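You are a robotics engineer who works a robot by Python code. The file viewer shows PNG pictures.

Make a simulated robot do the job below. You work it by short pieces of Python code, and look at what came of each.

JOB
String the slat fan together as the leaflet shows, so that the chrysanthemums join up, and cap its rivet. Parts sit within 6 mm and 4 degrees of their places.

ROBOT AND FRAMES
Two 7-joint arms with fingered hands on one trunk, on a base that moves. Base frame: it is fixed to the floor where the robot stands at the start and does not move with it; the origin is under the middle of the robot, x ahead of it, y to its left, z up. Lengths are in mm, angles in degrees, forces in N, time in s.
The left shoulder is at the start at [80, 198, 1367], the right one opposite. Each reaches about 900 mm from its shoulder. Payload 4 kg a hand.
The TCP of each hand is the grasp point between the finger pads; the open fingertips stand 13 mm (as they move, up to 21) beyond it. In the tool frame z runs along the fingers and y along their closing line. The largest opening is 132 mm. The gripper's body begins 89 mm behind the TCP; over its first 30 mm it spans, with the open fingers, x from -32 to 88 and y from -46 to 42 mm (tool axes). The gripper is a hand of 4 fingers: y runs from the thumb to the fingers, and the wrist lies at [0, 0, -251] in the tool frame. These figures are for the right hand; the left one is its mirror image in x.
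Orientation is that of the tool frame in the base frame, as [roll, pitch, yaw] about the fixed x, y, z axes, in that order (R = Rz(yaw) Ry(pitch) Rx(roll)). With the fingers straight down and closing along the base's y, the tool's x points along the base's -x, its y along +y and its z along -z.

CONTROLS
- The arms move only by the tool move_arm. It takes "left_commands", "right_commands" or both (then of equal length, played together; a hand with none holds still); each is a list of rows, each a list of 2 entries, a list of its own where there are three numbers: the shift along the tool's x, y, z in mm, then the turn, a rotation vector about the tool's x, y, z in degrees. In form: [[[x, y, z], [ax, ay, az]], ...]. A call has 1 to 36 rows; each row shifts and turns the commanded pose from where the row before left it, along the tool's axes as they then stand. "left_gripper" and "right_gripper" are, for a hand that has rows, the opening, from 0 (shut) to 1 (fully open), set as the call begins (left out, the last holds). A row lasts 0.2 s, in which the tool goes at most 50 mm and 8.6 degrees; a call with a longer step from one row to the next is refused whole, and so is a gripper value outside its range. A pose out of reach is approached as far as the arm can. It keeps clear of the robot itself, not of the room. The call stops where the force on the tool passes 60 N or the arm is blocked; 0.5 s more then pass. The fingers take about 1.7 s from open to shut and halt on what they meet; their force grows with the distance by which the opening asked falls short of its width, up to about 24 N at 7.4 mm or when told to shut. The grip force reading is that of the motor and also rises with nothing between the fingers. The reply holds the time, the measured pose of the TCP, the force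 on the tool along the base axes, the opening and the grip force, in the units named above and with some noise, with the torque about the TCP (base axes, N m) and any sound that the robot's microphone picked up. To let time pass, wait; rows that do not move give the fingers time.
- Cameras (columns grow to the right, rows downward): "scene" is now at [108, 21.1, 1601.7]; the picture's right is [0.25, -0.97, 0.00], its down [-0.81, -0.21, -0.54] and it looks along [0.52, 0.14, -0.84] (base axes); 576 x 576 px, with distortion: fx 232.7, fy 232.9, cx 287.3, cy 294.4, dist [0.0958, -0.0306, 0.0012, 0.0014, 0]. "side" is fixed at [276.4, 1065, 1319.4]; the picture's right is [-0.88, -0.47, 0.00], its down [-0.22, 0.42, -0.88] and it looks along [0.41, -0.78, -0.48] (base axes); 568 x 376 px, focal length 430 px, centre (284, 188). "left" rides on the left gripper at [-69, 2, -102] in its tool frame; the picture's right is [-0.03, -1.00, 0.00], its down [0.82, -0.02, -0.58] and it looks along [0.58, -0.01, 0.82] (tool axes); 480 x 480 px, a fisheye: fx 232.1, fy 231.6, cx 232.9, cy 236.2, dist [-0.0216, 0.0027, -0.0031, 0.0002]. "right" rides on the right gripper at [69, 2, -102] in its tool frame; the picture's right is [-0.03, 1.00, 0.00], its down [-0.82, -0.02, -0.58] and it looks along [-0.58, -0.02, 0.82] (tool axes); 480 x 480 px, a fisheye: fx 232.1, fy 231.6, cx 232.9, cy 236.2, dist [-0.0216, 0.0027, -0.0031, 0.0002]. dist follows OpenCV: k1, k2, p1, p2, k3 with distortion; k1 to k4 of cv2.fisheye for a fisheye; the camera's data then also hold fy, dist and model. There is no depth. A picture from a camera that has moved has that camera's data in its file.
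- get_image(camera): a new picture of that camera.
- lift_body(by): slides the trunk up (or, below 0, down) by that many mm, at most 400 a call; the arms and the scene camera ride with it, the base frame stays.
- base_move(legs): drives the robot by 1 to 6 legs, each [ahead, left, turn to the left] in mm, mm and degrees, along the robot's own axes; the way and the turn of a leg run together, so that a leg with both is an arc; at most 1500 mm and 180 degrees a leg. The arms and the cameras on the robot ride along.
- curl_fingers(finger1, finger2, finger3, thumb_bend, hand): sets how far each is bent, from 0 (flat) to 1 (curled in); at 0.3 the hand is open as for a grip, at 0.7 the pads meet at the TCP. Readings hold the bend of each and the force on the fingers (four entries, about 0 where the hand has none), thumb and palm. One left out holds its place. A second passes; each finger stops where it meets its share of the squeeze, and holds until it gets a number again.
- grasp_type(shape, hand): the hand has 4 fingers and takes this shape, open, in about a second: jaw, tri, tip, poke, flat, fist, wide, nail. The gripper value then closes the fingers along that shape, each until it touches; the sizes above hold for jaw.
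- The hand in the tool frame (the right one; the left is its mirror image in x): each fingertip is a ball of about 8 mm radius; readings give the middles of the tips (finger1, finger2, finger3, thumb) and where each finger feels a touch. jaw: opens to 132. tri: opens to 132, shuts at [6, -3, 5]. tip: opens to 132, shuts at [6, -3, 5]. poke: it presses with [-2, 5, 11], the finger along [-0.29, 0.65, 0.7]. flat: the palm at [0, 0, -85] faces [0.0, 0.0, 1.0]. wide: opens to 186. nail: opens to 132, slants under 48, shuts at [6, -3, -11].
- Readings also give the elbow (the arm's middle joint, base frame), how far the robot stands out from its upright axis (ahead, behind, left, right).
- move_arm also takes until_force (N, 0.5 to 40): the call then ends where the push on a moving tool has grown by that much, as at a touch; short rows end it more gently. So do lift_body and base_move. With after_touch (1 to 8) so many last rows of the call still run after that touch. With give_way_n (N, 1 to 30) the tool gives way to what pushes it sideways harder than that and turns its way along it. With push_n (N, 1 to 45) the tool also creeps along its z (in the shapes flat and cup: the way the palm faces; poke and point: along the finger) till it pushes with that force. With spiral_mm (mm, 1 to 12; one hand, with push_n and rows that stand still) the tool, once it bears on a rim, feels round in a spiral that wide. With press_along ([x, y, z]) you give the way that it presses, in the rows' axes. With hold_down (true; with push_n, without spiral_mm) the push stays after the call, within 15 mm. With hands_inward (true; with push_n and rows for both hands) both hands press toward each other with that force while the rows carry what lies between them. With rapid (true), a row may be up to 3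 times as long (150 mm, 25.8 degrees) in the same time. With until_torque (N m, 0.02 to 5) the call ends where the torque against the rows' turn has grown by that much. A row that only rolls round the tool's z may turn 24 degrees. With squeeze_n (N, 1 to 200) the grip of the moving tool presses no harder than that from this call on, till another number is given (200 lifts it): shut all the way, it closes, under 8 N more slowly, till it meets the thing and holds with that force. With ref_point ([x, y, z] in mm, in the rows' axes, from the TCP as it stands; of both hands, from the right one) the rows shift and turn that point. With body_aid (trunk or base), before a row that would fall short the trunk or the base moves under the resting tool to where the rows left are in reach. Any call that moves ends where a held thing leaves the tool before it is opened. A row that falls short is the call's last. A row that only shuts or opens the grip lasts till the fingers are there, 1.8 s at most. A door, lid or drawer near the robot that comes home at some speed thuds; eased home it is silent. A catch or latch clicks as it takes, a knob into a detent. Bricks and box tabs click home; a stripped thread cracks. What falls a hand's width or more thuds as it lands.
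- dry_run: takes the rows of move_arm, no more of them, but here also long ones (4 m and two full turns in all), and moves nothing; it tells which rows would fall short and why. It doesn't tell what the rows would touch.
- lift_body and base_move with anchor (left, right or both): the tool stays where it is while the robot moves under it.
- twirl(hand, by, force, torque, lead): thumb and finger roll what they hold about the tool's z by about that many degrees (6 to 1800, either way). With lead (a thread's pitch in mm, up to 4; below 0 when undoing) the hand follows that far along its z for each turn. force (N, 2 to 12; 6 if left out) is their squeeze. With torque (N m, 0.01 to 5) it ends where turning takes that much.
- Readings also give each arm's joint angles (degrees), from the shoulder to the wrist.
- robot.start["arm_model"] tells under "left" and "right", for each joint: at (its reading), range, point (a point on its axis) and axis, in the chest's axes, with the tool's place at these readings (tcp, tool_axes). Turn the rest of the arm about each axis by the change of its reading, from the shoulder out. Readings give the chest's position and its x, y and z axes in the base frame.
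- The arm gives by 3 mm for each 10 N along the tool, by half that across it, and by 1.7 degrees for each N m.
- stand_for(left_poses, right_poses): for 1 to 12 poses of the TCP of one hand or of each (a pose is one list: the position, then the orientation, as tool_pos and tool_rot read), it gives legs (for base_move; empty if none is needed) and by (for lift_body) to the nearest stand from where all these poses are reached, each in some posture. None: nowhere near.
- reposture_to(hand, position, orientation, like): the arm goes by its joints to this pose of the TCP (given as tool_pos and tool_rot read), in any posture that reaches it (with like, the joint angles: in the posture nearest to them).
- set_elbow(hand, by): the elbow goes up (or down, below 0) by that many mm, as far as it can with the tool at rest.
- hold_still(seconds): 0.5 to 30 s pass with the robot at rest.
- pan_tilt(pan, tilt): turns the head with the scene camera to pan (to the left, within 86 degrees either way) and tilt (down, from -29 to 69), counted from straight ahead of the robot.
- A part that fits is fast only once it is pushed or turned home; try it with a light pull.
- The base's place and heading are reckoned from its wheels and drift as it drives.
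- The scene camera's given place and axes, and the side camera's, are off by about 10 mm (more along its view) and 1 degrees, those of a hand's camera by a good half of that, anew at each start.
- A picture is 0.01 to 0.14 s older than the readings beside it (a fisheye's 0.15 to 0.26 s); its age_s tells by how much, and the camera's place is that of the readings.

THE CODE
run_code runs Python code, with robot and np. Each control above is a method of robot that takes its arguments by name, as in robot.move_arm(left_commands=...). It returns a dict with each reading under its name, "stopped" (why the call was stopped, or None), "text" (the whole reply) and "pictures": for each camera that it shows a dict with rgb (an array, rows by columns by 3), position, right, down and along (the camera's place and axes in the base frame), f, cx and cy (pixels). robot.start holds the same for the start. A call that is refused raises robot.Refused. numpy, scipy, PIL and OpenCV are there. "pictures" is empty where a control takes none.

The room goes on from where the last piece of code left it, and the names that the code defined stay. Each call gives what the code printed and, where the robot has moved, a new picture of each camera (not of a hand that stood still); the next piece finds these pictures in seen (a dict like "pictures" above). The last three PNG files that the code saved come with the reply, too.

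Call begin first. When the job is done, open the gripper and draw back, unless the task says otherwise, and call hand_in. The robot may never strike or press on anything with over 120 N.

Request:
begin()

```text
The code runs in /workdir/runs/start0.
time: 0.0
left_tool_pos: [363.1, 333.7, 970.3]
left_tool_rot: [-180.0, -0.1, -179.9]
left_wrist_force: [-0.2, -0.1, 1.0]
left_torque: [0.0, 0.04, -0.02]
left_opening: 132.1
left_gripper_force: 0.1
left_shape: jaw
left_bend: [0.3, 0.3, 0.3, 0.3]
left_finger forces: [0.0, 0.0, 0.0, 0.0, 0.0, 0.0]
left_fingertips: [[-18.8, 73.3, 5.2], [18.4, 73.8, 4.6], [18.0, -73.4, 4.8], [-18.3, -73.2, 4.6]]
left_joint angles: [25.6, -40.5, 77.1, 78.6, 65.3, -154.1, 129.7]
left_elbow: [96.9, 204.3, 1125.6]
right_tool_pos: [459.2, 18.2, 971.6]
right_tool_rot: [180.0, 0.0, -180.0]
right_wrist_force: [0.5, 0.9, 0.3]
right_torque: [0.01, -0.03, 0.04]
right_opening: 131.8
right_gripper_force: 0.0
right_shape: jaw
right_bend: [0.3, 0.3, 0.3, 0.3]
right_finger forces: [0.0, 0.1, 0.0, 0.0, 0.0, 0.1]
right_fingertips: [[17.3, 73.9, 5.1], [-18.5, 74.5, 5.8], [-17.6, -73.7, 4.9], [18.3, -74.2, 4.9]]
right_joint angles: [-29.7, 0.0, 47.3, 70.8, 105.8, 163.8, 45.5]
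right_elbow: [207.1, -123.8, 1110.8]
trunk travel left (down, up): [-776.0, 64.0]
robot x, y, heading: [-0.7, 0.9, -0.2]
stands out: [520.0, 275.0, 416.0, 289.0]
chest position: [3.0, 2.1, 1366.7]
chest axes: [[1.0, 0.0, -0.0016], [0.0, 1.0, -0.0008], [0.0016, 0.0008, 1.0]]
head pan, tilt: [14.7, 57.1]
at 0 s; pictures: scene, right, left, side
```

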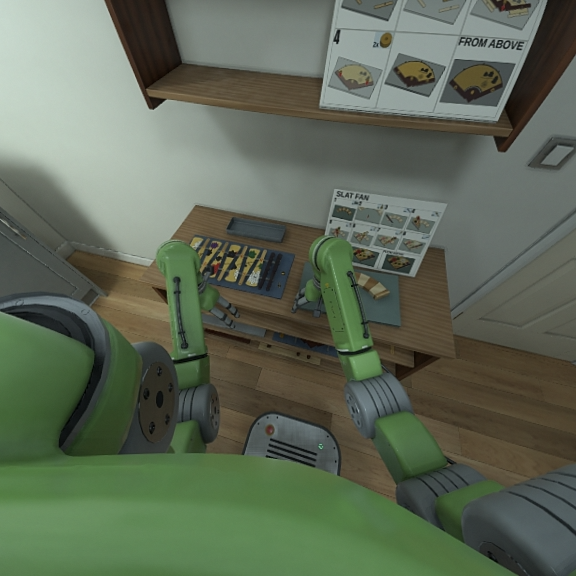

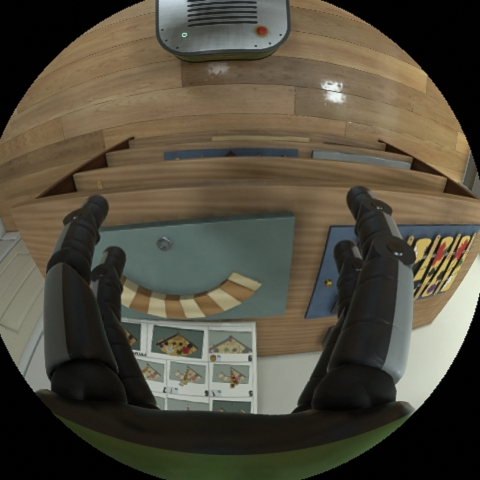

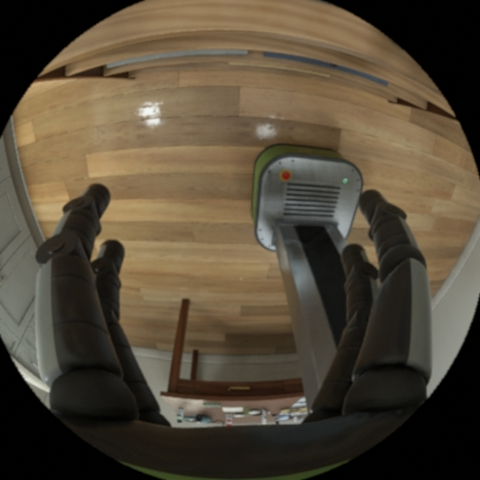

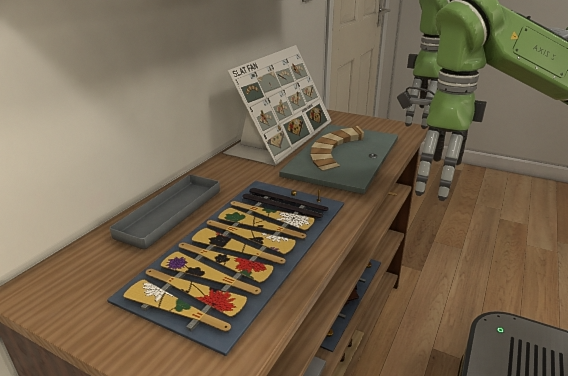

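```python
import numpy as np, cv2, json
from PIL import Image
s=robot.start
print(s.keys())
for k,p in s['pictures'].items():
    print(k,{a:(b if a!='rgb' else b.shape) for a,b in p.items()})
print(json.dumps(s['arm_model']))
def sv(name,rgb,box=None,sc=3):
    im=rgb if box is None else rgb[box[1]:box[3],box[0]:box[2]]
    im=cv2.resize(im,None,fx=sc,fy=sc,interpolation=cv2.INTER_CUBIC)
    Image.fromarray(im).save(name)
sv('a.png',s['pictures']['scene']['rgb'],(140,170,470,370),4)
sv('b.png',s['pictures']['side']['rgb'],(90,30,430,370),4)
```

```text
dict_keys(['stopped', 'text', 'time', 'left_tool_pos', 'left_tool_rot', 'left_wrist_force', 'left_torque', 'left_opening', 'left_gripper_force', 'left_shape', 'left_bend', 'left_finger forces', 'left_fingertips', 'left_joint angles', 'left_elbow', 'right_tool_pos', 'right_tool_rot', 'right_wrist_force', 'right_torque', 'right_opening', 'right_gripper_force', 'right_shape', 'right_bend', 'right_finger forces', 'right_fingertips', 'right_joint angles', 'right_elbow', 'trunk travel left (down, up)', 'robot x, y, heading', 'stands out', 'chest position', 'chest axes', 'head pan, tilt', 'pictures', 'arm_model'])
scene {'position': array([ 108. ,   21.1, 1601.7]), 'right': array([ 2.544e-01, -9.671e-01,  4.000e-04]), 'down': array([-0.8131, -0.2141, -0.5413]), 'along': array([ 0.5236,  0.1374, -0.8408]), 'f': 232.7, 'cx': 287.3, 'cy': 294.4, 'fy': 232.9, 'dist': array([ 0.0958, -0.0306,  0.0012,  0.0014,  0.    ]), 'model': 'radial', 'age_s': 0.03, 'rgb': (576, 576, 3)}
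right {'position': array([ 388.9,   20.2, 1073.6]), 'right': array([ 2.400e-02,  9.997e-01, -9.000e-04]), 'down': array([ 0.8163, -0.0191,  0.5773]), 'along': array([ 0.5771, -0.0146, -0.8166]), 'f': 232.1, 'cx': 232.9, 'cy': 236.2, 'fy': 231.6, 'dist': array([-0.0216,  0.0027, -0.0031,  0.0002]), 'model': 'fisheye', 'age_s': 0.219, 'rgb': (480, 480, 3)}
left {'position': array([ 430.7,  333.9, 1072.5]), 'right': array([ 2.420e-02, -9.997e-01, -1.000e-04]), 'down': array([-0.8161, -0.0198,  0.5777]), 'along': array([-0.5775, -0.0139, -0.8163]), 'f': 232.1, 'cx': 232.9, 'cy': 236.2, 'fy': 231.6, 'dist': array([-0.0216,  0.0027, -0.0031,  0.0002]), 'model': 'fisheye', 'age_s': 0.242, 'rgb': (480, 480, 3)}
side {'position': array([ 276.4, 1065. , 1319.4]), 'right': array([-0.8833, -0.4687,  0.    ]), 'down': array([-0.2243,  0.4226, -0.8781]), 'along': array([ 0.4116, -0.7757, -0.4784]), 'f': 430.4, 'cx': 284.0, 'cy': 188.0, 'age_s': 0.086, 'rgb': (376, 568, 3)}
{"left": {"at": [25.56, -40.49, 77.11, 78.6, 65.26, -154.09, 129.7], "range": [[-107.0, 107.0], [-66.0, 124.0], [-26.0, 95.0], [2.0, 147.0], [-164.0, 164.0], [-164.0, 164.0], [-172.0, 172.0]], "point": [[77.7, 196.4, 100.5], [77.9, 196.5, 0.4], [-20.3, 149.5, -127.5], [96.3, 205.3, -240.6], [189.8, 250.0, -231.4], [359.0, 331.0, -142.6], [359.3, 331.1, -212.6]], "axis": [[-0.0016, -0.0008, 1.0], [0.4315, -0.9021, 0.0], [0.4315, -0.9021, 0.0], [0.4315, -0.9021, 0.0], [-0.8154, -0.39, -0.4277], [-0.5549, -0.6672, 0.4969], [-0.0032, -0.0023, 1.0]], "slides": [false, false, false, false, false, false, false], "tcp": [359.8, 331.5, -394.0], "tool_axes": [[-1.0, 0.0004, -0.0032], [0.0004, 1.0, 0.0022], [0.0032, 0.0023, -1.0]]}, "right": {"at": [-29.67, 0.01, 47.26, 70.79, 105.84, 163.83, 45.52], "range": [[-107.0, 107.0],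 [-66.0, 124.0], [-26.0, 95.0], [2.0, 147.0], [-164.0, 164.0], [-164.0, 164.0], [-172.0, 172.0]], "point": [[77.7, -198.7, 100.2], [77.9, -198.6, 0.1], [78.1, -198.5, -167.8], [206.7, -125.2, -255.1], [296.3, -74.2, -240.7], [455.2, 16.4, -142.8], [455.4, 16.4, -212.8]], "axis": [[0.0016, 0.0008, -1.0], [0.495, -0.8689, 0.0001], [0.495, -0.8689, 0.0001], [0.495, -0.8689, 0.0001], [0.766, 0.4364, 0.472], [0.6078, 0.6182, -0.4984], [0.0021, 0.0007, -1.0]], "slides": [false, false, false, false, false, false, false], "tcp": [455.8, 16.5, -394.2], "tool_axes": [[-1.0, 0.0, -0.0021], [0.0, 1.0, 0.0007], [0.0021, 0.0007, -1.0]]}}
at 0 s; pictures: a.png, b.png
```

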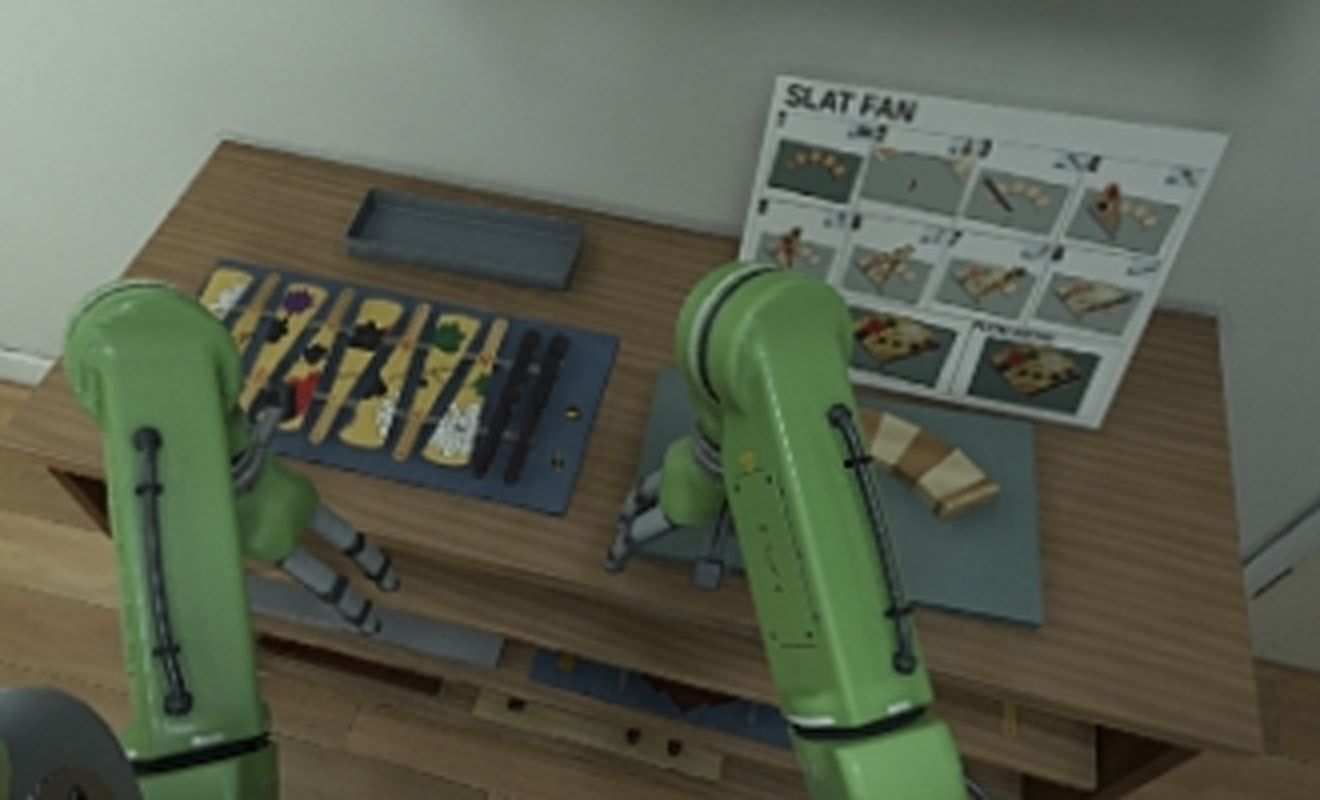

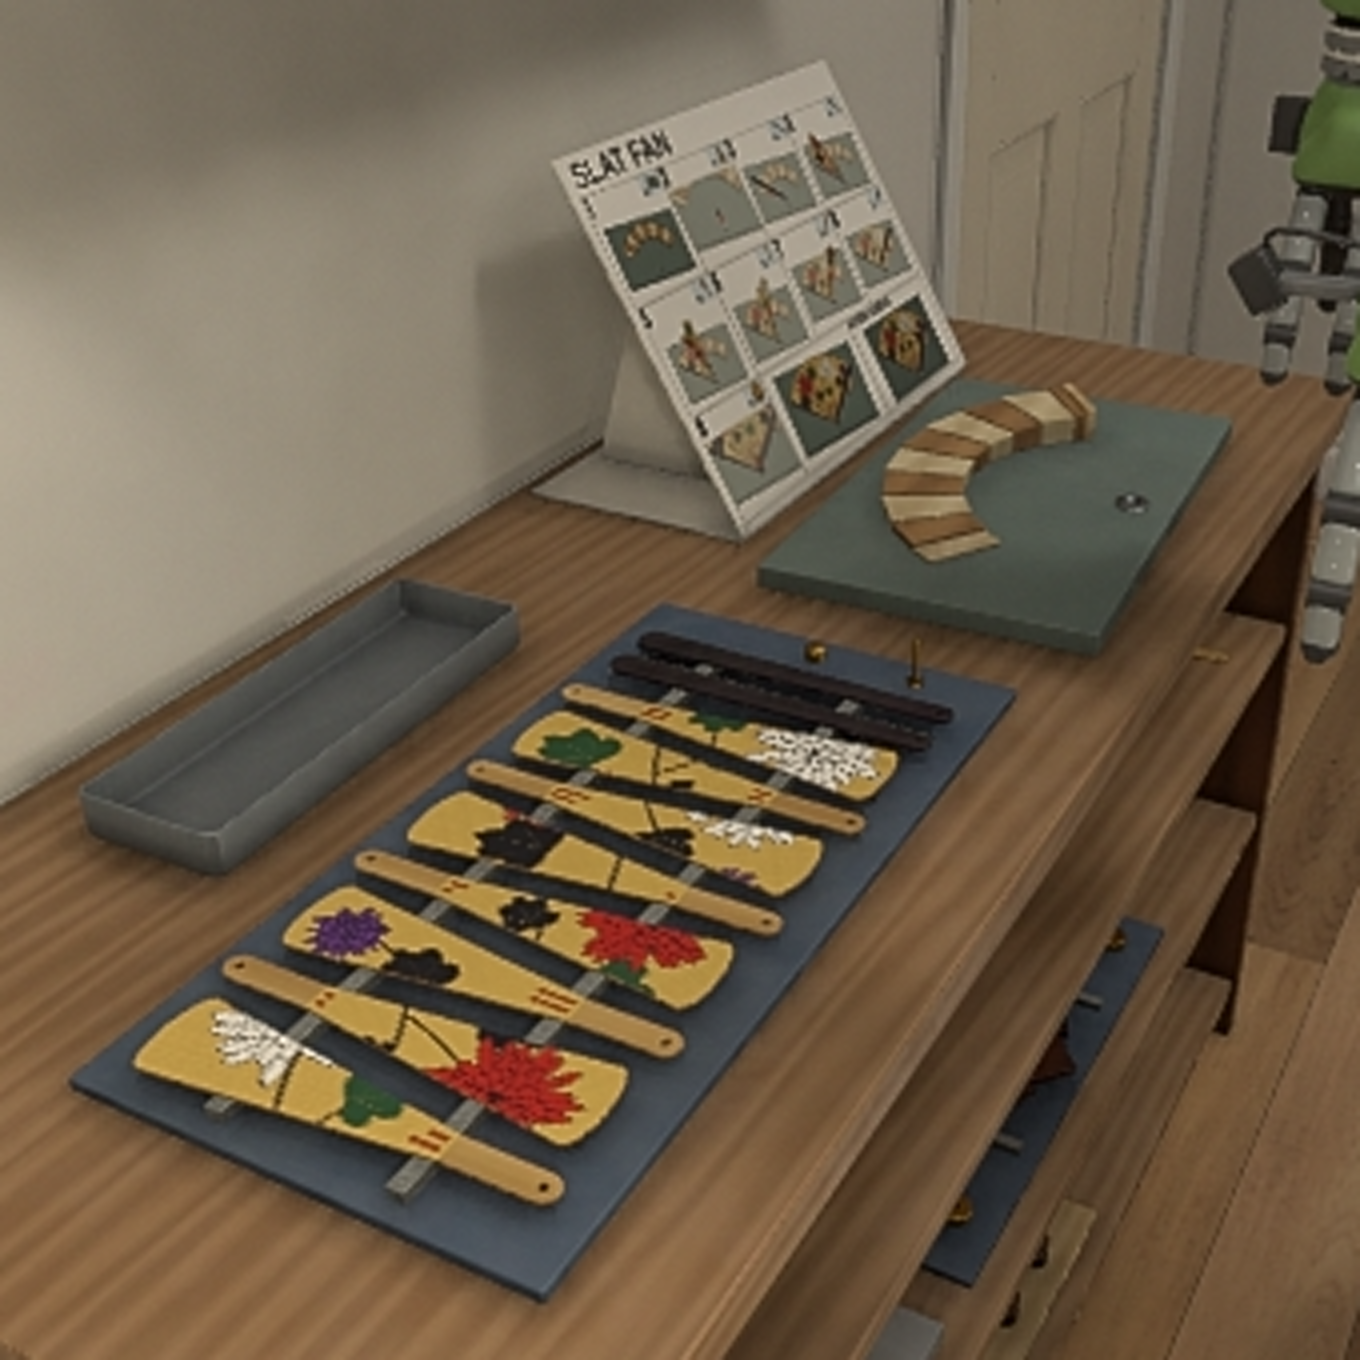

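```python
from scipy.spatial.transform import Rotation as Rot
np.set_printoptions(precision=2,suppress=True,linewidth=160)
def camR(p): 
    M=np.array([p['right'],p['down'],p['along']],float).T
    u,_,vt=np.linalg.svd(M); return u@vt
def Kof(p): return np.array([[p['f'],0,p['cx']],[0,p.get('fy',p['f']),p['cy']],[0,0,1.]])
def ray(p,uv):
    uv=np.array(uv,float).reshape(-1,1,2); m=p.get('model')
    if m=='fisheye':
        k=p['dist']; x=(uv[:,0,0]-p['cx'])/p['f']; y=(uv[:,0,1]-p['cy'])/p['fy']
        td=np.hypot(x,y)+1e-12; t=td.copy()
        for _ in range(12):
            t2=t*t; f=t*(1+k[0]*t2+k[1]*t2**2+k[2]*t2**3+k[3]*t2**4)-td
            t-=f/(1+3*k[0]*t2+5*k[1]*t2**2+7*k[2]*t2**3+9*k[3]*t2**4)
        d=np.stack([np.sin(t)*x/td,np.sin(t)*y/td,np.cos(t)],1)
    else:
        n=cv2.undistortPoints(uv,Kof(p),np.array(p.get('dist',np.zeros(5)),float)).reshape(-1,2)
        d=np.c_[n,np.ones(len(n))]; d/=np.linalg.norm(d,axis=1)[:,None]
    return d@camR(p).T
def proj(p,P):
    P=np.array(P,float).reshape(-1,3); c=(P-np.array(p['position']))@camR(p); m=p.get('model')
    if m=='fisheye':
        k=p['dist']; r=np.hypot(c[:,0],c[:,1])+1e-12; t=np.arctan2(r,c[:,2]); t2=t*t
        td=t*(1+k[0]*t2+k[1]*t2**2+k[2]*t2**3+k[3]*t2**4)
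        return np.stack([p['f']*td*c[:,0]/r+p['cx'],p['fy']*td*c[:,1]/r+p['cy']],1)
    x=c[:,0]/c[:,2]; y=c[:,1]/c[:,2]; k=p.get('dist',np.zeros(5)); r2=x*x+y*y
    g=1+k[0]*r2+k[1]*r2**2+k[4]*r2**3
    xd=x*g+2*k[2]*x*y+k[3]*(r2+2*x*x); yd=y*g+k[2]*(r2+2*y*y)+2*k[3]*x*y
    return np.stack([p['f']*xd+p['cx'],p.get('fy',p['f'])*yd+p['cy']],1)
def onz(p,uv,z):
    d=ray(p,uv); o=np.array(p['position']); t=(z-o[2])/d[:,2]; return o+d*t[:,None]
def tri(obs):
    A=np.zeros((3,3)); b=np.zeros(3); L=[]
    for p,uv in obs:
        d=ray(p,uv)[0]; M=np.eye(3)-np.outer(d,d); A+=M; b+=M@np.array(p['position']); L.append((M,np.array(p['position'])))
    X=np.linalg.solve(A,b); return X,[round(float(np.linalg.norm(M@(X-o))),1) for M,o in L]
P0=s['pictures']
print('socket',tri([(P0['right'],(165,243.5)),(P0['side'],(373,155.5))]))
print('jig near left',tri([(P0['right'],(295,215)),(P0['side'],(365,189))]))
print('tray near right',tri([(P0['right'],(330,226)),(P0['side'],(344,202)),(P0['scene'],(281,298))]))
print('tray far right',tri([(P0['right'],(304,318)),(P0['side'],(256,181)),(P0['scene'],(294.5,254))]))
print('tray far left',tri([(P0['side'],(108,300)),(P0['scene'],(195,235))]))
print('leaflet top left',tri([(P0['side'],(228,70)),(P0['scene'],(334,188.5))]))
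print('leaflet top right',tri([(P0['side'],(296,45)),(P0['scene'],(447,203.5))]))
print('leaflet bot right',tri([(P0['side'],(331,121)),(P0['scene'],(415,277))]))
print('cap',tri([(P0['right'],(328,283)),(P0['side'],(294,193)),(P0['scene'],(283,273))]))
```

```text
socket (array([592.69, -89.28, 795.62]), [3.3, 3.3])
jig near left (array([551.45, 106.08, 787.27]), [3.5, 3.5])
tray near right (array([585.59, 174.5 , 776.99]), [3.3, 7.3, 10.4])
tray far right (array([840.13, 177.66, 775.79]), [1.9, 7.2, 8.4])
tray far left (array([844.75, 691.21, 765.68]), [6.2, 6.2])
leaflet top left (array([ 988.8 ,   61.23, 1034.4 ]), [2.8, 2.8])
leaflet top right (array([ 978.82, -344.94, 1038.84]), [3.4, 3.4])
leaflet bot right (array([ 835.75, -349.48,  781.79]), [6.1, 6.1])
cap (array([712.5 , 200.01, 782.72]), [1.0, 7.4, 8.1])
at 0 s; pictures: none, as the robot has not moved
```

```python
print('desk edge',onz(P0['right'],[(240,186),(100,192),(400,190)],770))
ST={'r':s}
def upd(r):
    ST['r']=r; return r
def RM(rpy): return Rot.from_euler('xyz',rpy,degrees=True).as_matrix()
def RPY(M): return Rot.from_matrix(M).as_euler('xyz',degrees=True)
def pose(h,r=None):
    r=r or ST['r']; return np.array(r[h+'_tool_pos'],float),RM(r[h+'_tool_rot'])
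def Rz(a): return Rot.from_euler('z',a,degrees=True).as_matrix()
def Ry(a): return Rot.from_euler('y',a,degrees=True).as_matrix()
def Rx(a): return Rot.from_euler('x',a,degrees=True).as_matrix()
RD=RM([180,0,180])
def mkrows(p0,R0,p1,R1,step=30,astep=7,n=None):
    rv=Rot.from_matrix(R0.T@R1).as_rotvec(degrees=True)
    if n is None: n=max(1,int(np.ceil(np.linalg.norm(p1-p0)/step)),int(np.ceil(np.linalg.norm(rv)/astep)))
    rows=[];R=R0.copy();dR=Rot.from_rotvec(rv/n,degrees=True).as_matrix()
    for i in range(n):
        rows.append([(R.T@(p1-p0)/n).tolist(),(rv/n).tolist()]); R=R@dR
    return rows
def brief(h,r=None):
    r=r or ST['r']
    print(h,'t',r['time'],'pos',r[h+'_tool_pos'],'rot',r[h+'_tool_rot'],'F',r[h+'_wrist_force'],'open',r[h+'_opening'],'gf',r[h+'_gripper_force'],'stopped',r['stopped'])
def mv(h,rows,grip=None,**kw):
    a={h+'_commands':rows}
    if grip is not None: a[h+'_gripper']=grip
    return upd(robot.move_arm(**a,**kw))
Z=[[0,0,0],[0,0,0]]
def goto(h,p=None,R=None,step=30,astep=7,grip=None,quiet=False,**kw):
    p0,R0=pose(h); p=p0 if p is None else np.array(p,float); R=R0 if R is None else R
    rows=mkrows(p0,R0,p,R,step,astep)
    for i in range(0,len(rows),36):
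        r=mv(h,rows[i:i+36],grip if i==0 else None,**kw)
        if r['stopped']: break
    if not quiet: brief(h)
    return r
def dry(h,p,R):
    p0,R0=pose(h); rows=mkrows(p0,R0,np.array(p,float),R,60,15)
    return robot.dry_run(**{h+'_commands':rows})['text']
r=upd(robot.pan_tilt(pan=10,tilt=25)); print(r['text'])
g=robot.get_image(camera='scene'); print(g.keys())
```

```text
desk edge [[ 516.86   26.87  770.  ]
 [ 511.71 -195.77  770.  ]
 [ 512.94  303.66  770.  ]]
time: 1.4
left_tool_pos: [362.4, 333.6, 970.5]
left_tool_rot: [-180.0, -0.2, -179.9]
left_wrist_force: [-0.1, 0.2, 0.0]
left_torque: [0.02, -0.04, 0.01]
left_opening: 132.1
left_gripper_force: 0.1
left_shape: jaw
left_bend: [0.3, 0.3, 0.3, 0.3]
left_finger forces: [0.0, 0.0, 0.0, 0.0, 0.0, 0.1]
left_fingertips: [[-18.8, 73.3, 5.2], [18.4, 73.8, 4.6], [18.0, -73.4, 4.8], [-18.3, -73.2, 4.6]]
left_joint angles: [25.7, -40.4, 77.3, 78.4, 65.4, -154.2, 129.7]
left_elbow: [100.5, 204.9, 1126.4]
right_tool_pos: [459.5, 17.7, 971.9]
right_tool_rot: [-179.9, 0.0, -180.0]
right_wrist_force: [0.0, -0.1, -0.2]
right_torque: [0.0, -0.01, 0.01]
right_opening: 131.8
right_gripper_force: 0.0
right_shape: jaw
right_bend: [0.3, 0.3, 0.3, 0.3]
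right_finger forces: [0.0, 0.1, 0.0, 0.0, 0.1, 0.0]
right_fingertips: [[17.3, 73.9, 5.1], [-18.5, 74.5, 5.8], [-17.6, -73.7, 4.9], [18.3, -74.2, 4.9]]
right_joint angles: [-29.6, 0.0, 47.5, 70.5, 105.7, 163.9, 45.3]
right_elbow: [208.9, -123.7, 1113.1]
trunk travel left (down, up): [-776.0, 64.0]
robot x, y, heading: [-0.7, 0.9, -0.2]
stands out: [520.0, 275.0, 417.0, 289.0]
chest position: [3.1, 2.1, 1366.7]
chest axes: [[1.0, 0.0, -0.0016], [0.0, 1.0, -0.0008], [0.0016, 0.0008, 1.0]]
head pan, tilt: [10.0, 25.1]
dict_keys(['stopped', 'text', 'taken', 'pictures'])
at 1 s; pictures: scene, side
```

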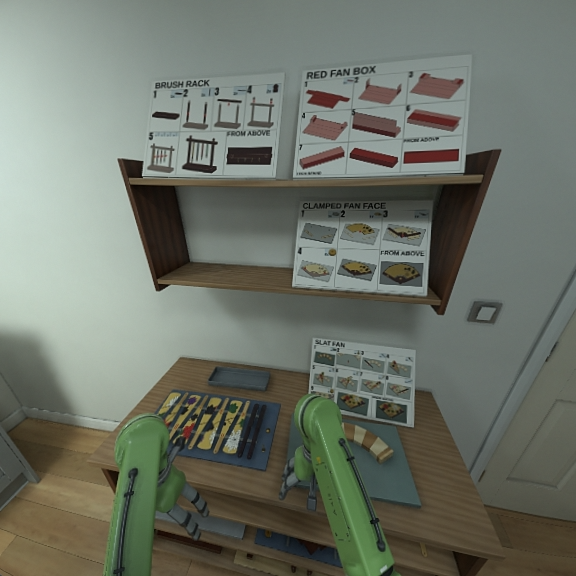

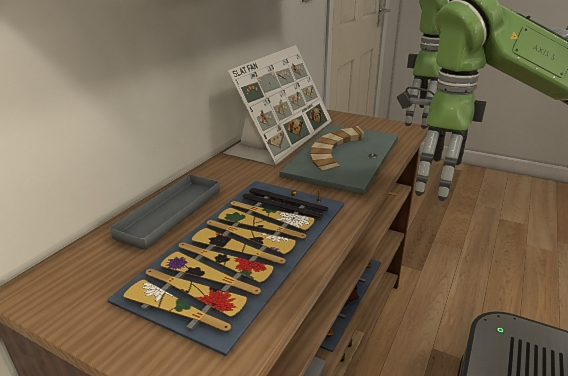

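```python
p=seen['scene']
def onx(p,uv,x):
    d=ray(p,uv); o=np.array(p['position']); t=(x-o[0])/d[:,0]; return o+d*t[:,None]
print('desk back',onz(p,[(181,357),(430,391)],770))
for x in (1060,880,850): print(x,onx(p,[(190,263),(160,281),(157,291),(440,303),(442,315)],x))
print(tri([(p,(157,291)),(P0['scene'],(151,109))]),tri([(p,(442,315)),(P0['scene'],(504,152))]))
print('base front',onz(P0['right'],[(220,58)],150),onz(P0['right'],[(220,58)],250))
print(robot.stand_for(right_poses=[[850,-145,950,*RPY(Ry(-55)@RD)],[720,200,790,180,0,180],[600,-90,800,180,0,180]])['text'])
print(robot.stand_for(left_poses=[[720,650,790,180,0,0],[720,-150,800,180,0,0],[600,-90,800,180,0,0]])['text'])
```

```text
desk back [[1076.09  790.93  770.  ]
 [1070.18 -488.52  770.  ]]
1060 [[1060.    623.96 1333.04]
 [1060.    792.65 1234.39]
 [1060.    821.77 1180.39]
 [1060.   -418.91 1227.43]
 [1060.   -438.32 1175.96]]
880 [[ 880.    506.15 1395.72]
 [ 880.    641.94 1316.3 ]
 [ 880.    665.39 1272.83]
 [ 880.   -333.39 1310.7 ]
 [ 880.   -349.01 1269.26]]
850 [[ 850.    486.51 1406.16]
 [ 850.    616.83 1329.95]
 [ 850.    639.33 1288.24]
 [ 850.   -319.14 1324.58]
 [ 850.   -334.13 1284.81]]
(array([ 967.24,  741.87, 1228.04]), [0.5, 0.5]) (array([ 949.27, -382.96, 1233.36]), [0.4, 0.4])
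base front [[234.18 -24.5  150.  ]] [[250.93 -19.66 250.  ]]
legs: [[225.0, 225.0, 0.0]]
by: -100.0
legs: [[225.0, 150.0, 0.0], [0.0, 0.0, -15.0]]
by: -300.0
at 1 s; pictures: scene, side
```

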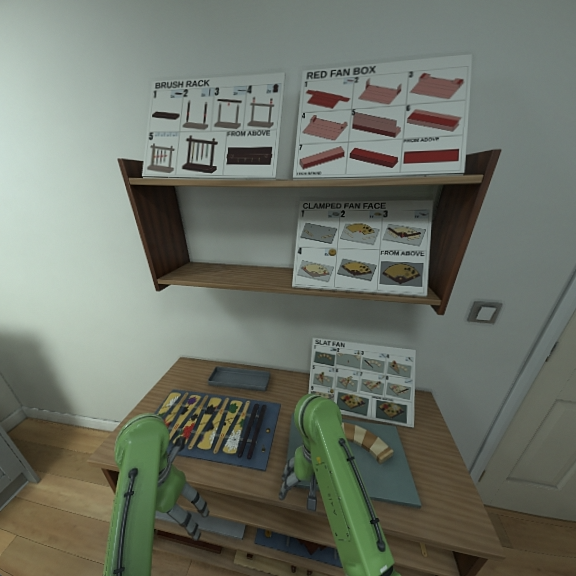

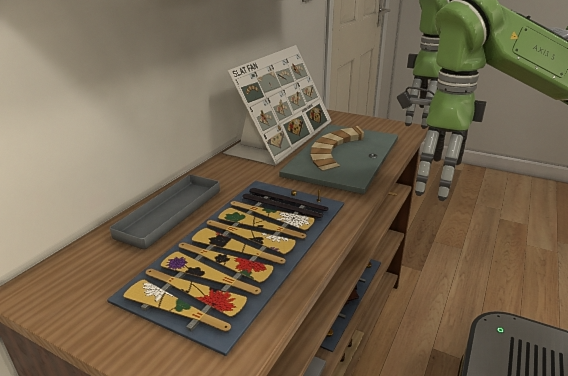

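```python
r=upd(robot.base_move(legs=[[180,60,0]])); print(r['text'])
r=upd(robot.pan_tilt(pan=0,tilt=57))
print(dry('right',[800,-145,960],Ry(-35)@RD))
print(Ry(-35)@RD)
```

```text
time: 3.7
left_tool_pos: [540.6, 392.7, 971.0]
left_tool_rot: [-180.0, -0.2, -179.8]
left_wrist_force: [0.4, 0.0, -0.2]
left_torque: [-0.02, -0.01, 0.02]
left_opening: 132.1
left_gripper_force: 0.1
left_shape: jaw
left_bend: [0.3, 0.3, 0.3, 0.3]
left_finger forces: [0.0, 0.0, 0.0, 0.0, 0.0, 0.1]
left_fingertips: [[-18.8, 73.3, 5.2], [18.4, 73.8, 4.6], [18.0, -73.4, 4.8], [-18.3, -73.2, 4.6]]
left_joint angles: [25.6, -40.5, 77.2, 78.5, 65.3, -154.2, 129.7]
left_elbow: [274.6, 263.0, 1127.8]
right_tool_pos: [637.9, 80.2, 970.3]
right_tool_rot: [-179.9, -0.1, -179.9]
right_wrist_force: [0.0, -0.5, 0.1]
right_torque: [0.02, -0.03, -0.02]
right_opening: 131.8
right_gripper_force: 0.1
right_shape: jaw
right_bend: [0.3, 0.3, 0.3, 0.3]
right_finger forces: [0.0, 0.0, 0.1, 0.0, 0.1, 0.0]
right_fingertips: [[17.3, 73.9, 5.1], [-18.5, 74.5, 5.8], [-17.6, -73.7, 4.9], [18.3, -74.2, 4.9]]
right_joint angles: [-29.7, 0.0, 47.4, 70.6, 105.7, 163.9, 45.5]
right_elbow: [390.9, -63.6, 1112.1]
trunk travel left (down, up): [-776.0, 64.0]
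robot x, y, heading: [177.0, 59.5, 0.3]
stands out: [521.0, 275.0, 417.0, 289.0]
chest position: [183.5, 61.4, 1366.8]
chest axes: [[1.0, 0.0024, -0.0026], [-0.0024, 1.0, -0.0012], [0.0026, 0.0012, 1.0]]
head pan, tilt: [10.0, 25.0]
every row is in reach
right fingertips at the last pose, as now bent (base frame): [[788.0, -72.0, 946.0], [817.0, -72.0, 966.0], [817.0, -220.0, 966.0], [788.0, -220.0, 946.0]]
[[-0.82  0.    0.57]
 [ 0.    1.    0.  ]
 [-0.57  0.   -0.82]]
at 5 s; pictures: scene, right, left, side
```

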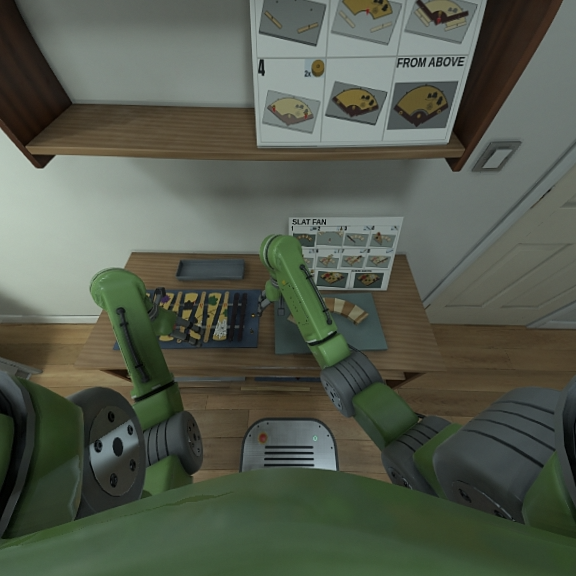

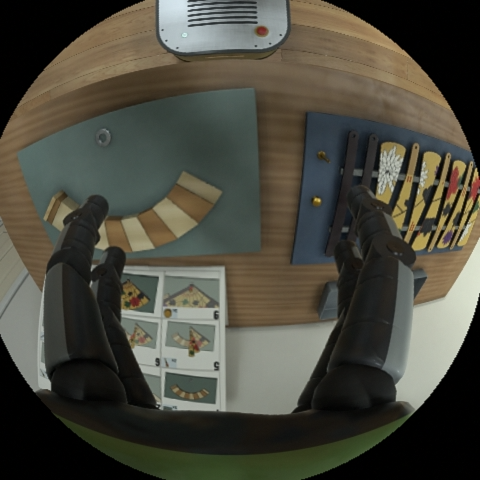

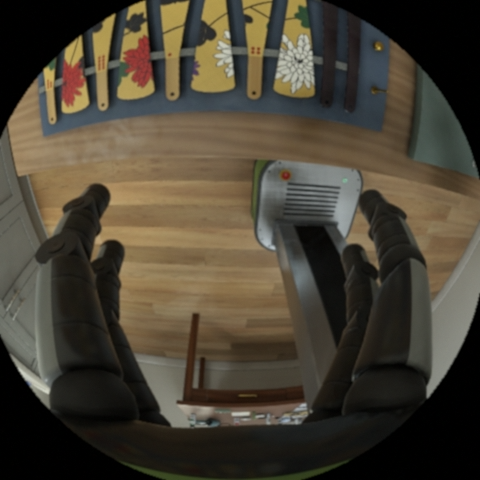

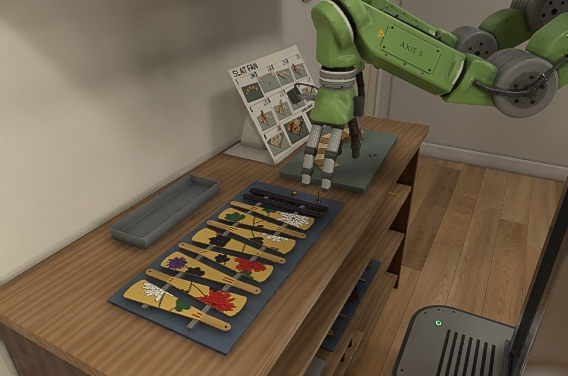

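```python
def rect(p,o,ex,ey,w,h,res=0.5,interp=cv2.INTER_CUBIC):
    # o: top-left; ex: right; ey: down
    u,v=np.meshgrid(np.arange(int(w/res))*res,np.arange(int(h/res))*res)
    P=np.array(o,float)+u[...,None]*np.array(ex,float)+v[...,None]*np.array(ey,float)
    uv=proj(p,P.reshape(-1,3)).reshape(u.shape+(2,)).astype(np.float32)
    return cv2.remap(p['rgb'],uv[...,0],uv[...,1],interp)
def snap(c):
    return robot.get_image(camera=c)['pictures'][c]
def wait(t=0.5): return upd(robot.hold_still(seconds=t))
def save(name,im): Image.fromarray(im).save(name)
r=goto('right',[790,-145,950],Ry(-25)@RD)
wait(0.6)
p=snap('right'); L0=p
Lo=np.array([985,62,1036.]); Ley=np.array([836,0,782.])-np.array([985,0,1036.]); Ley/=np.linalg.norm(Ley); Lex=np.array([0,-1.,0])
save('a.png',rect(p,Lo-20*Lex-20*Ley,Lex,Ley,450,340,0.35))
```

```text
right t 8.1 pos [791.4, -148.0, 948.1] rot [179.9, 25.0, 179.7] F [-0.2, -0.4, 0.2] open 131.8 gf 0.1 stopped None
at 9 s; pictures: scene, right, side, a.png
```

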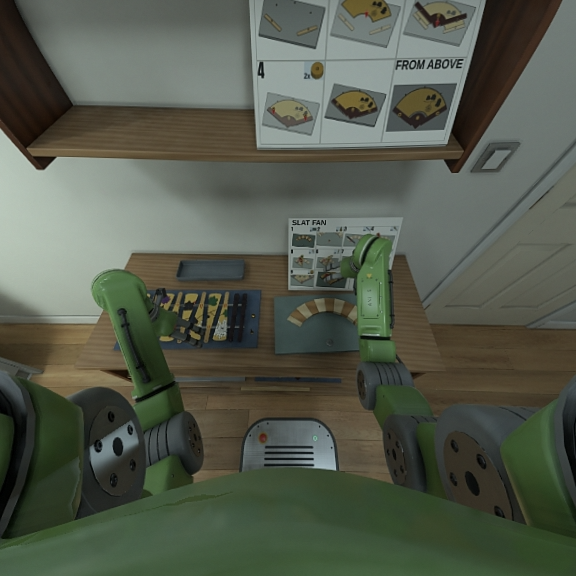

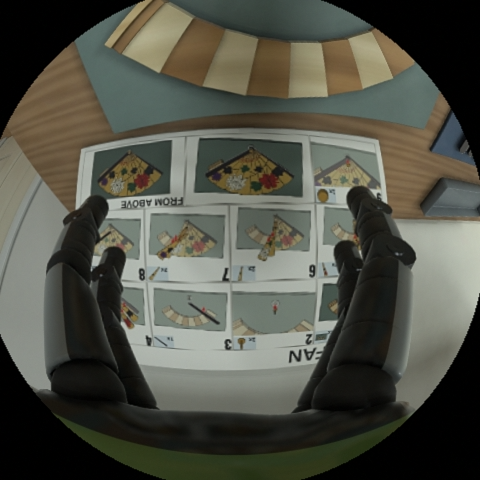

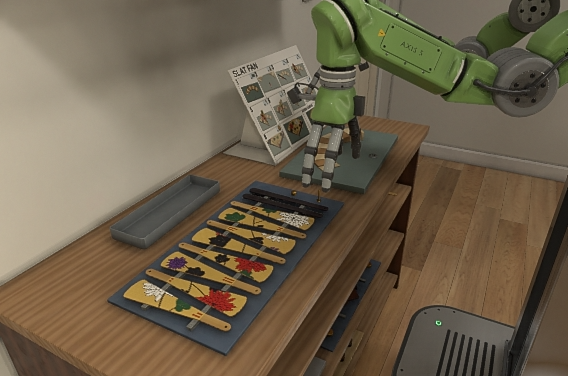

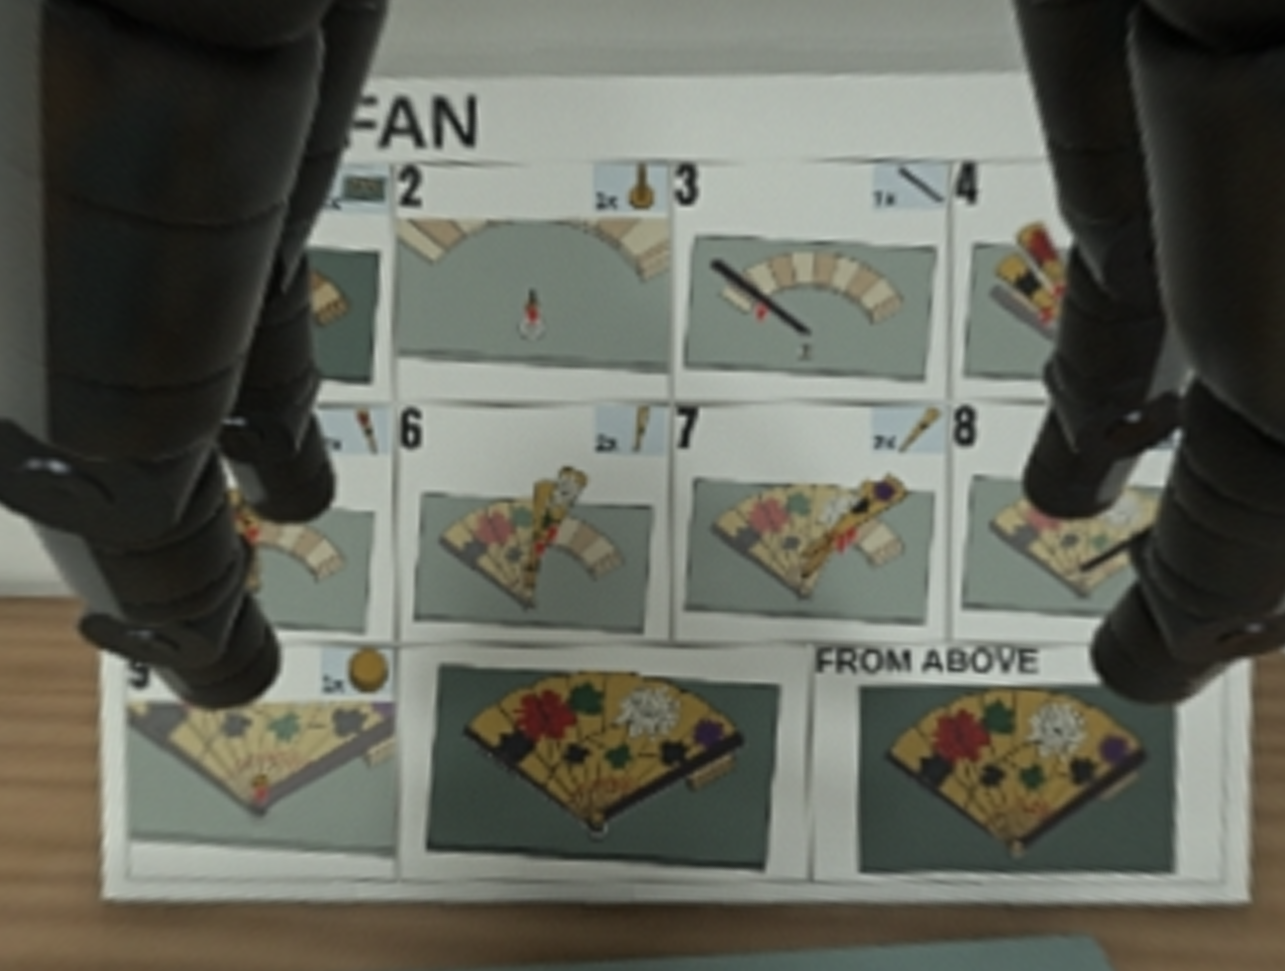

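```python
Ln=np.cross(Ley,Lex); Ln=Ln if Ln[0]<0 else -Ln; print(Ln)
LV={}
def lview(u,v,d=45,pitch=-45):
    T=Lo+u*Lex+v*Ley
    P=T+d*Ln-25*Ley
    R=Ry(pitch)@RD
    t=dry('right',P,R)
    if not t.startswith('every'): print(u,v,t); return None
    goto('right',P,R); wait(0.6); p=snap('right'); LV[(u,v)]=p; return p
p=lview(300,240)
if p: save('a.png',rect(p,Lo+190*Lex+190*Ley,Lex,Ley,230,110,0.18))
p=lview(100,235)
if p: save('b.png',rect(p,Lo+0*Lex+190*Ley,Lex,Ley,230,110,0.18))
```

```text
[-0.86  0.    0.51]
300 240 right hand would fall short: row 3 (row 3: joint 5 at its end (1 is at the shoulder); short by 39.0 mm and 6.0 degrees; another posture of the arm reaches the last pose; with body_aid the robot looks for a place from which the rows are in reach)
right fingertips at the last pose, as now bent (base frame): [[826.0, -162.0, 858.0], [852.0, -162.0, 884.0], [853.0, -310.0, 884.0], [827.0, -310.0, 858.0]]
right t 10.2 pos [838.8, -35.8, 877.8] rot [-179.6, 44.4, -179.7] F [0.1, 0.2, -0.2] open 131.8 gf 0.1 stopped None
at 11 s; pictures: scene, right, side, b.png
```

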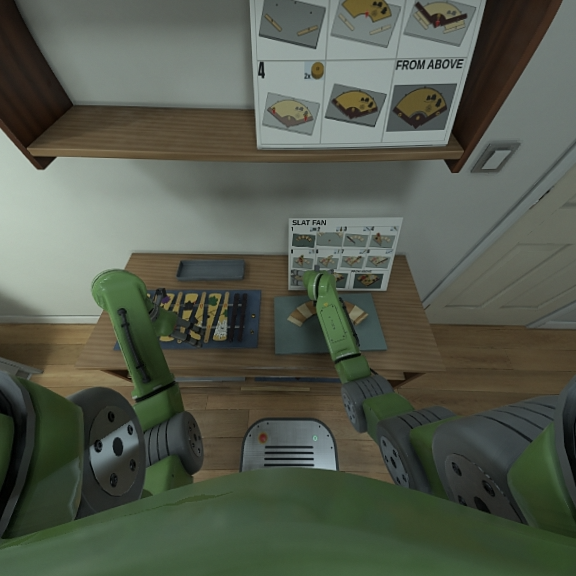

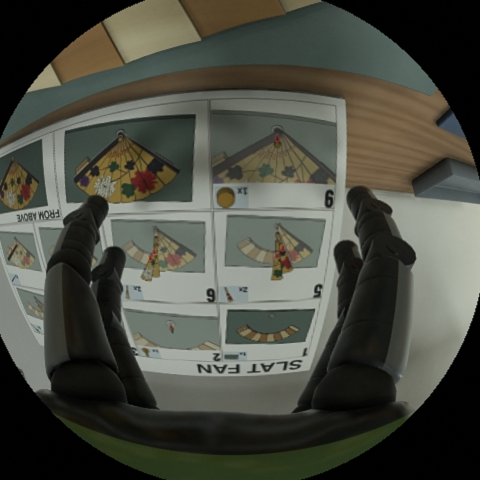

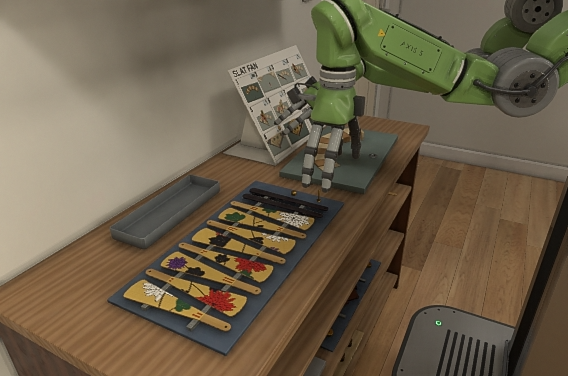

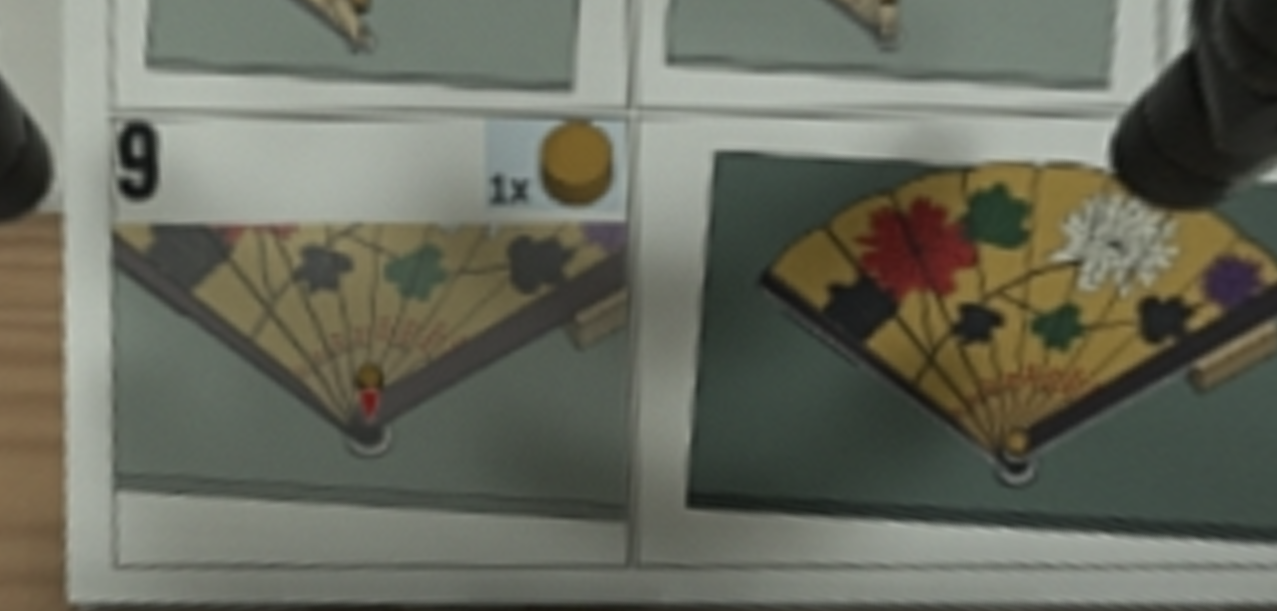

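```python
p=lview(100,110)
if p: save('a.png',rect(p,Lo+0*Lex+20*Ley,Lex,Ley,230,190,0.2))
p=lview(290,110,pitch=-30)
if p: save('b.png',rect(p,Lo+190*Lex+20*Ley,Lex,Ley,230,190,0.2))
p=lview(290,235,pitch=-30)
if p: save('c.png',rect(p,Lo+190*Lex+190*Ley,Lex,Ley,230,110,0.18))
print(ST['r']['right_joint angles'])
```

```text
right t 12.4 pos [901.2, -38.7, 986.2] rot [179.8, 45.3, 179.6] F [-0.6, 0.3, 0.0] open 131.8 gf 0.0 stopped None
right t 15.0 pos [901.7, -228.9, 985.0] rot [180.0, 30.2, -179.8] F [-0.1, 1.3, -0.5] open 131.8 gf 0.1 stopped None
right t 17.1 pos [841.2, -225.7, 880.6] rot [180.0, 30.1, -179.9] F [0.7, 0.5, 0.4] open 131.8 gf 0.0 stopped None
[11.0, 14.3, 15.3, 70.8, 161.6, 84.0, 54.3]
at 18 s; pictures: scene, right, side, a.png, b.png, c.png
```

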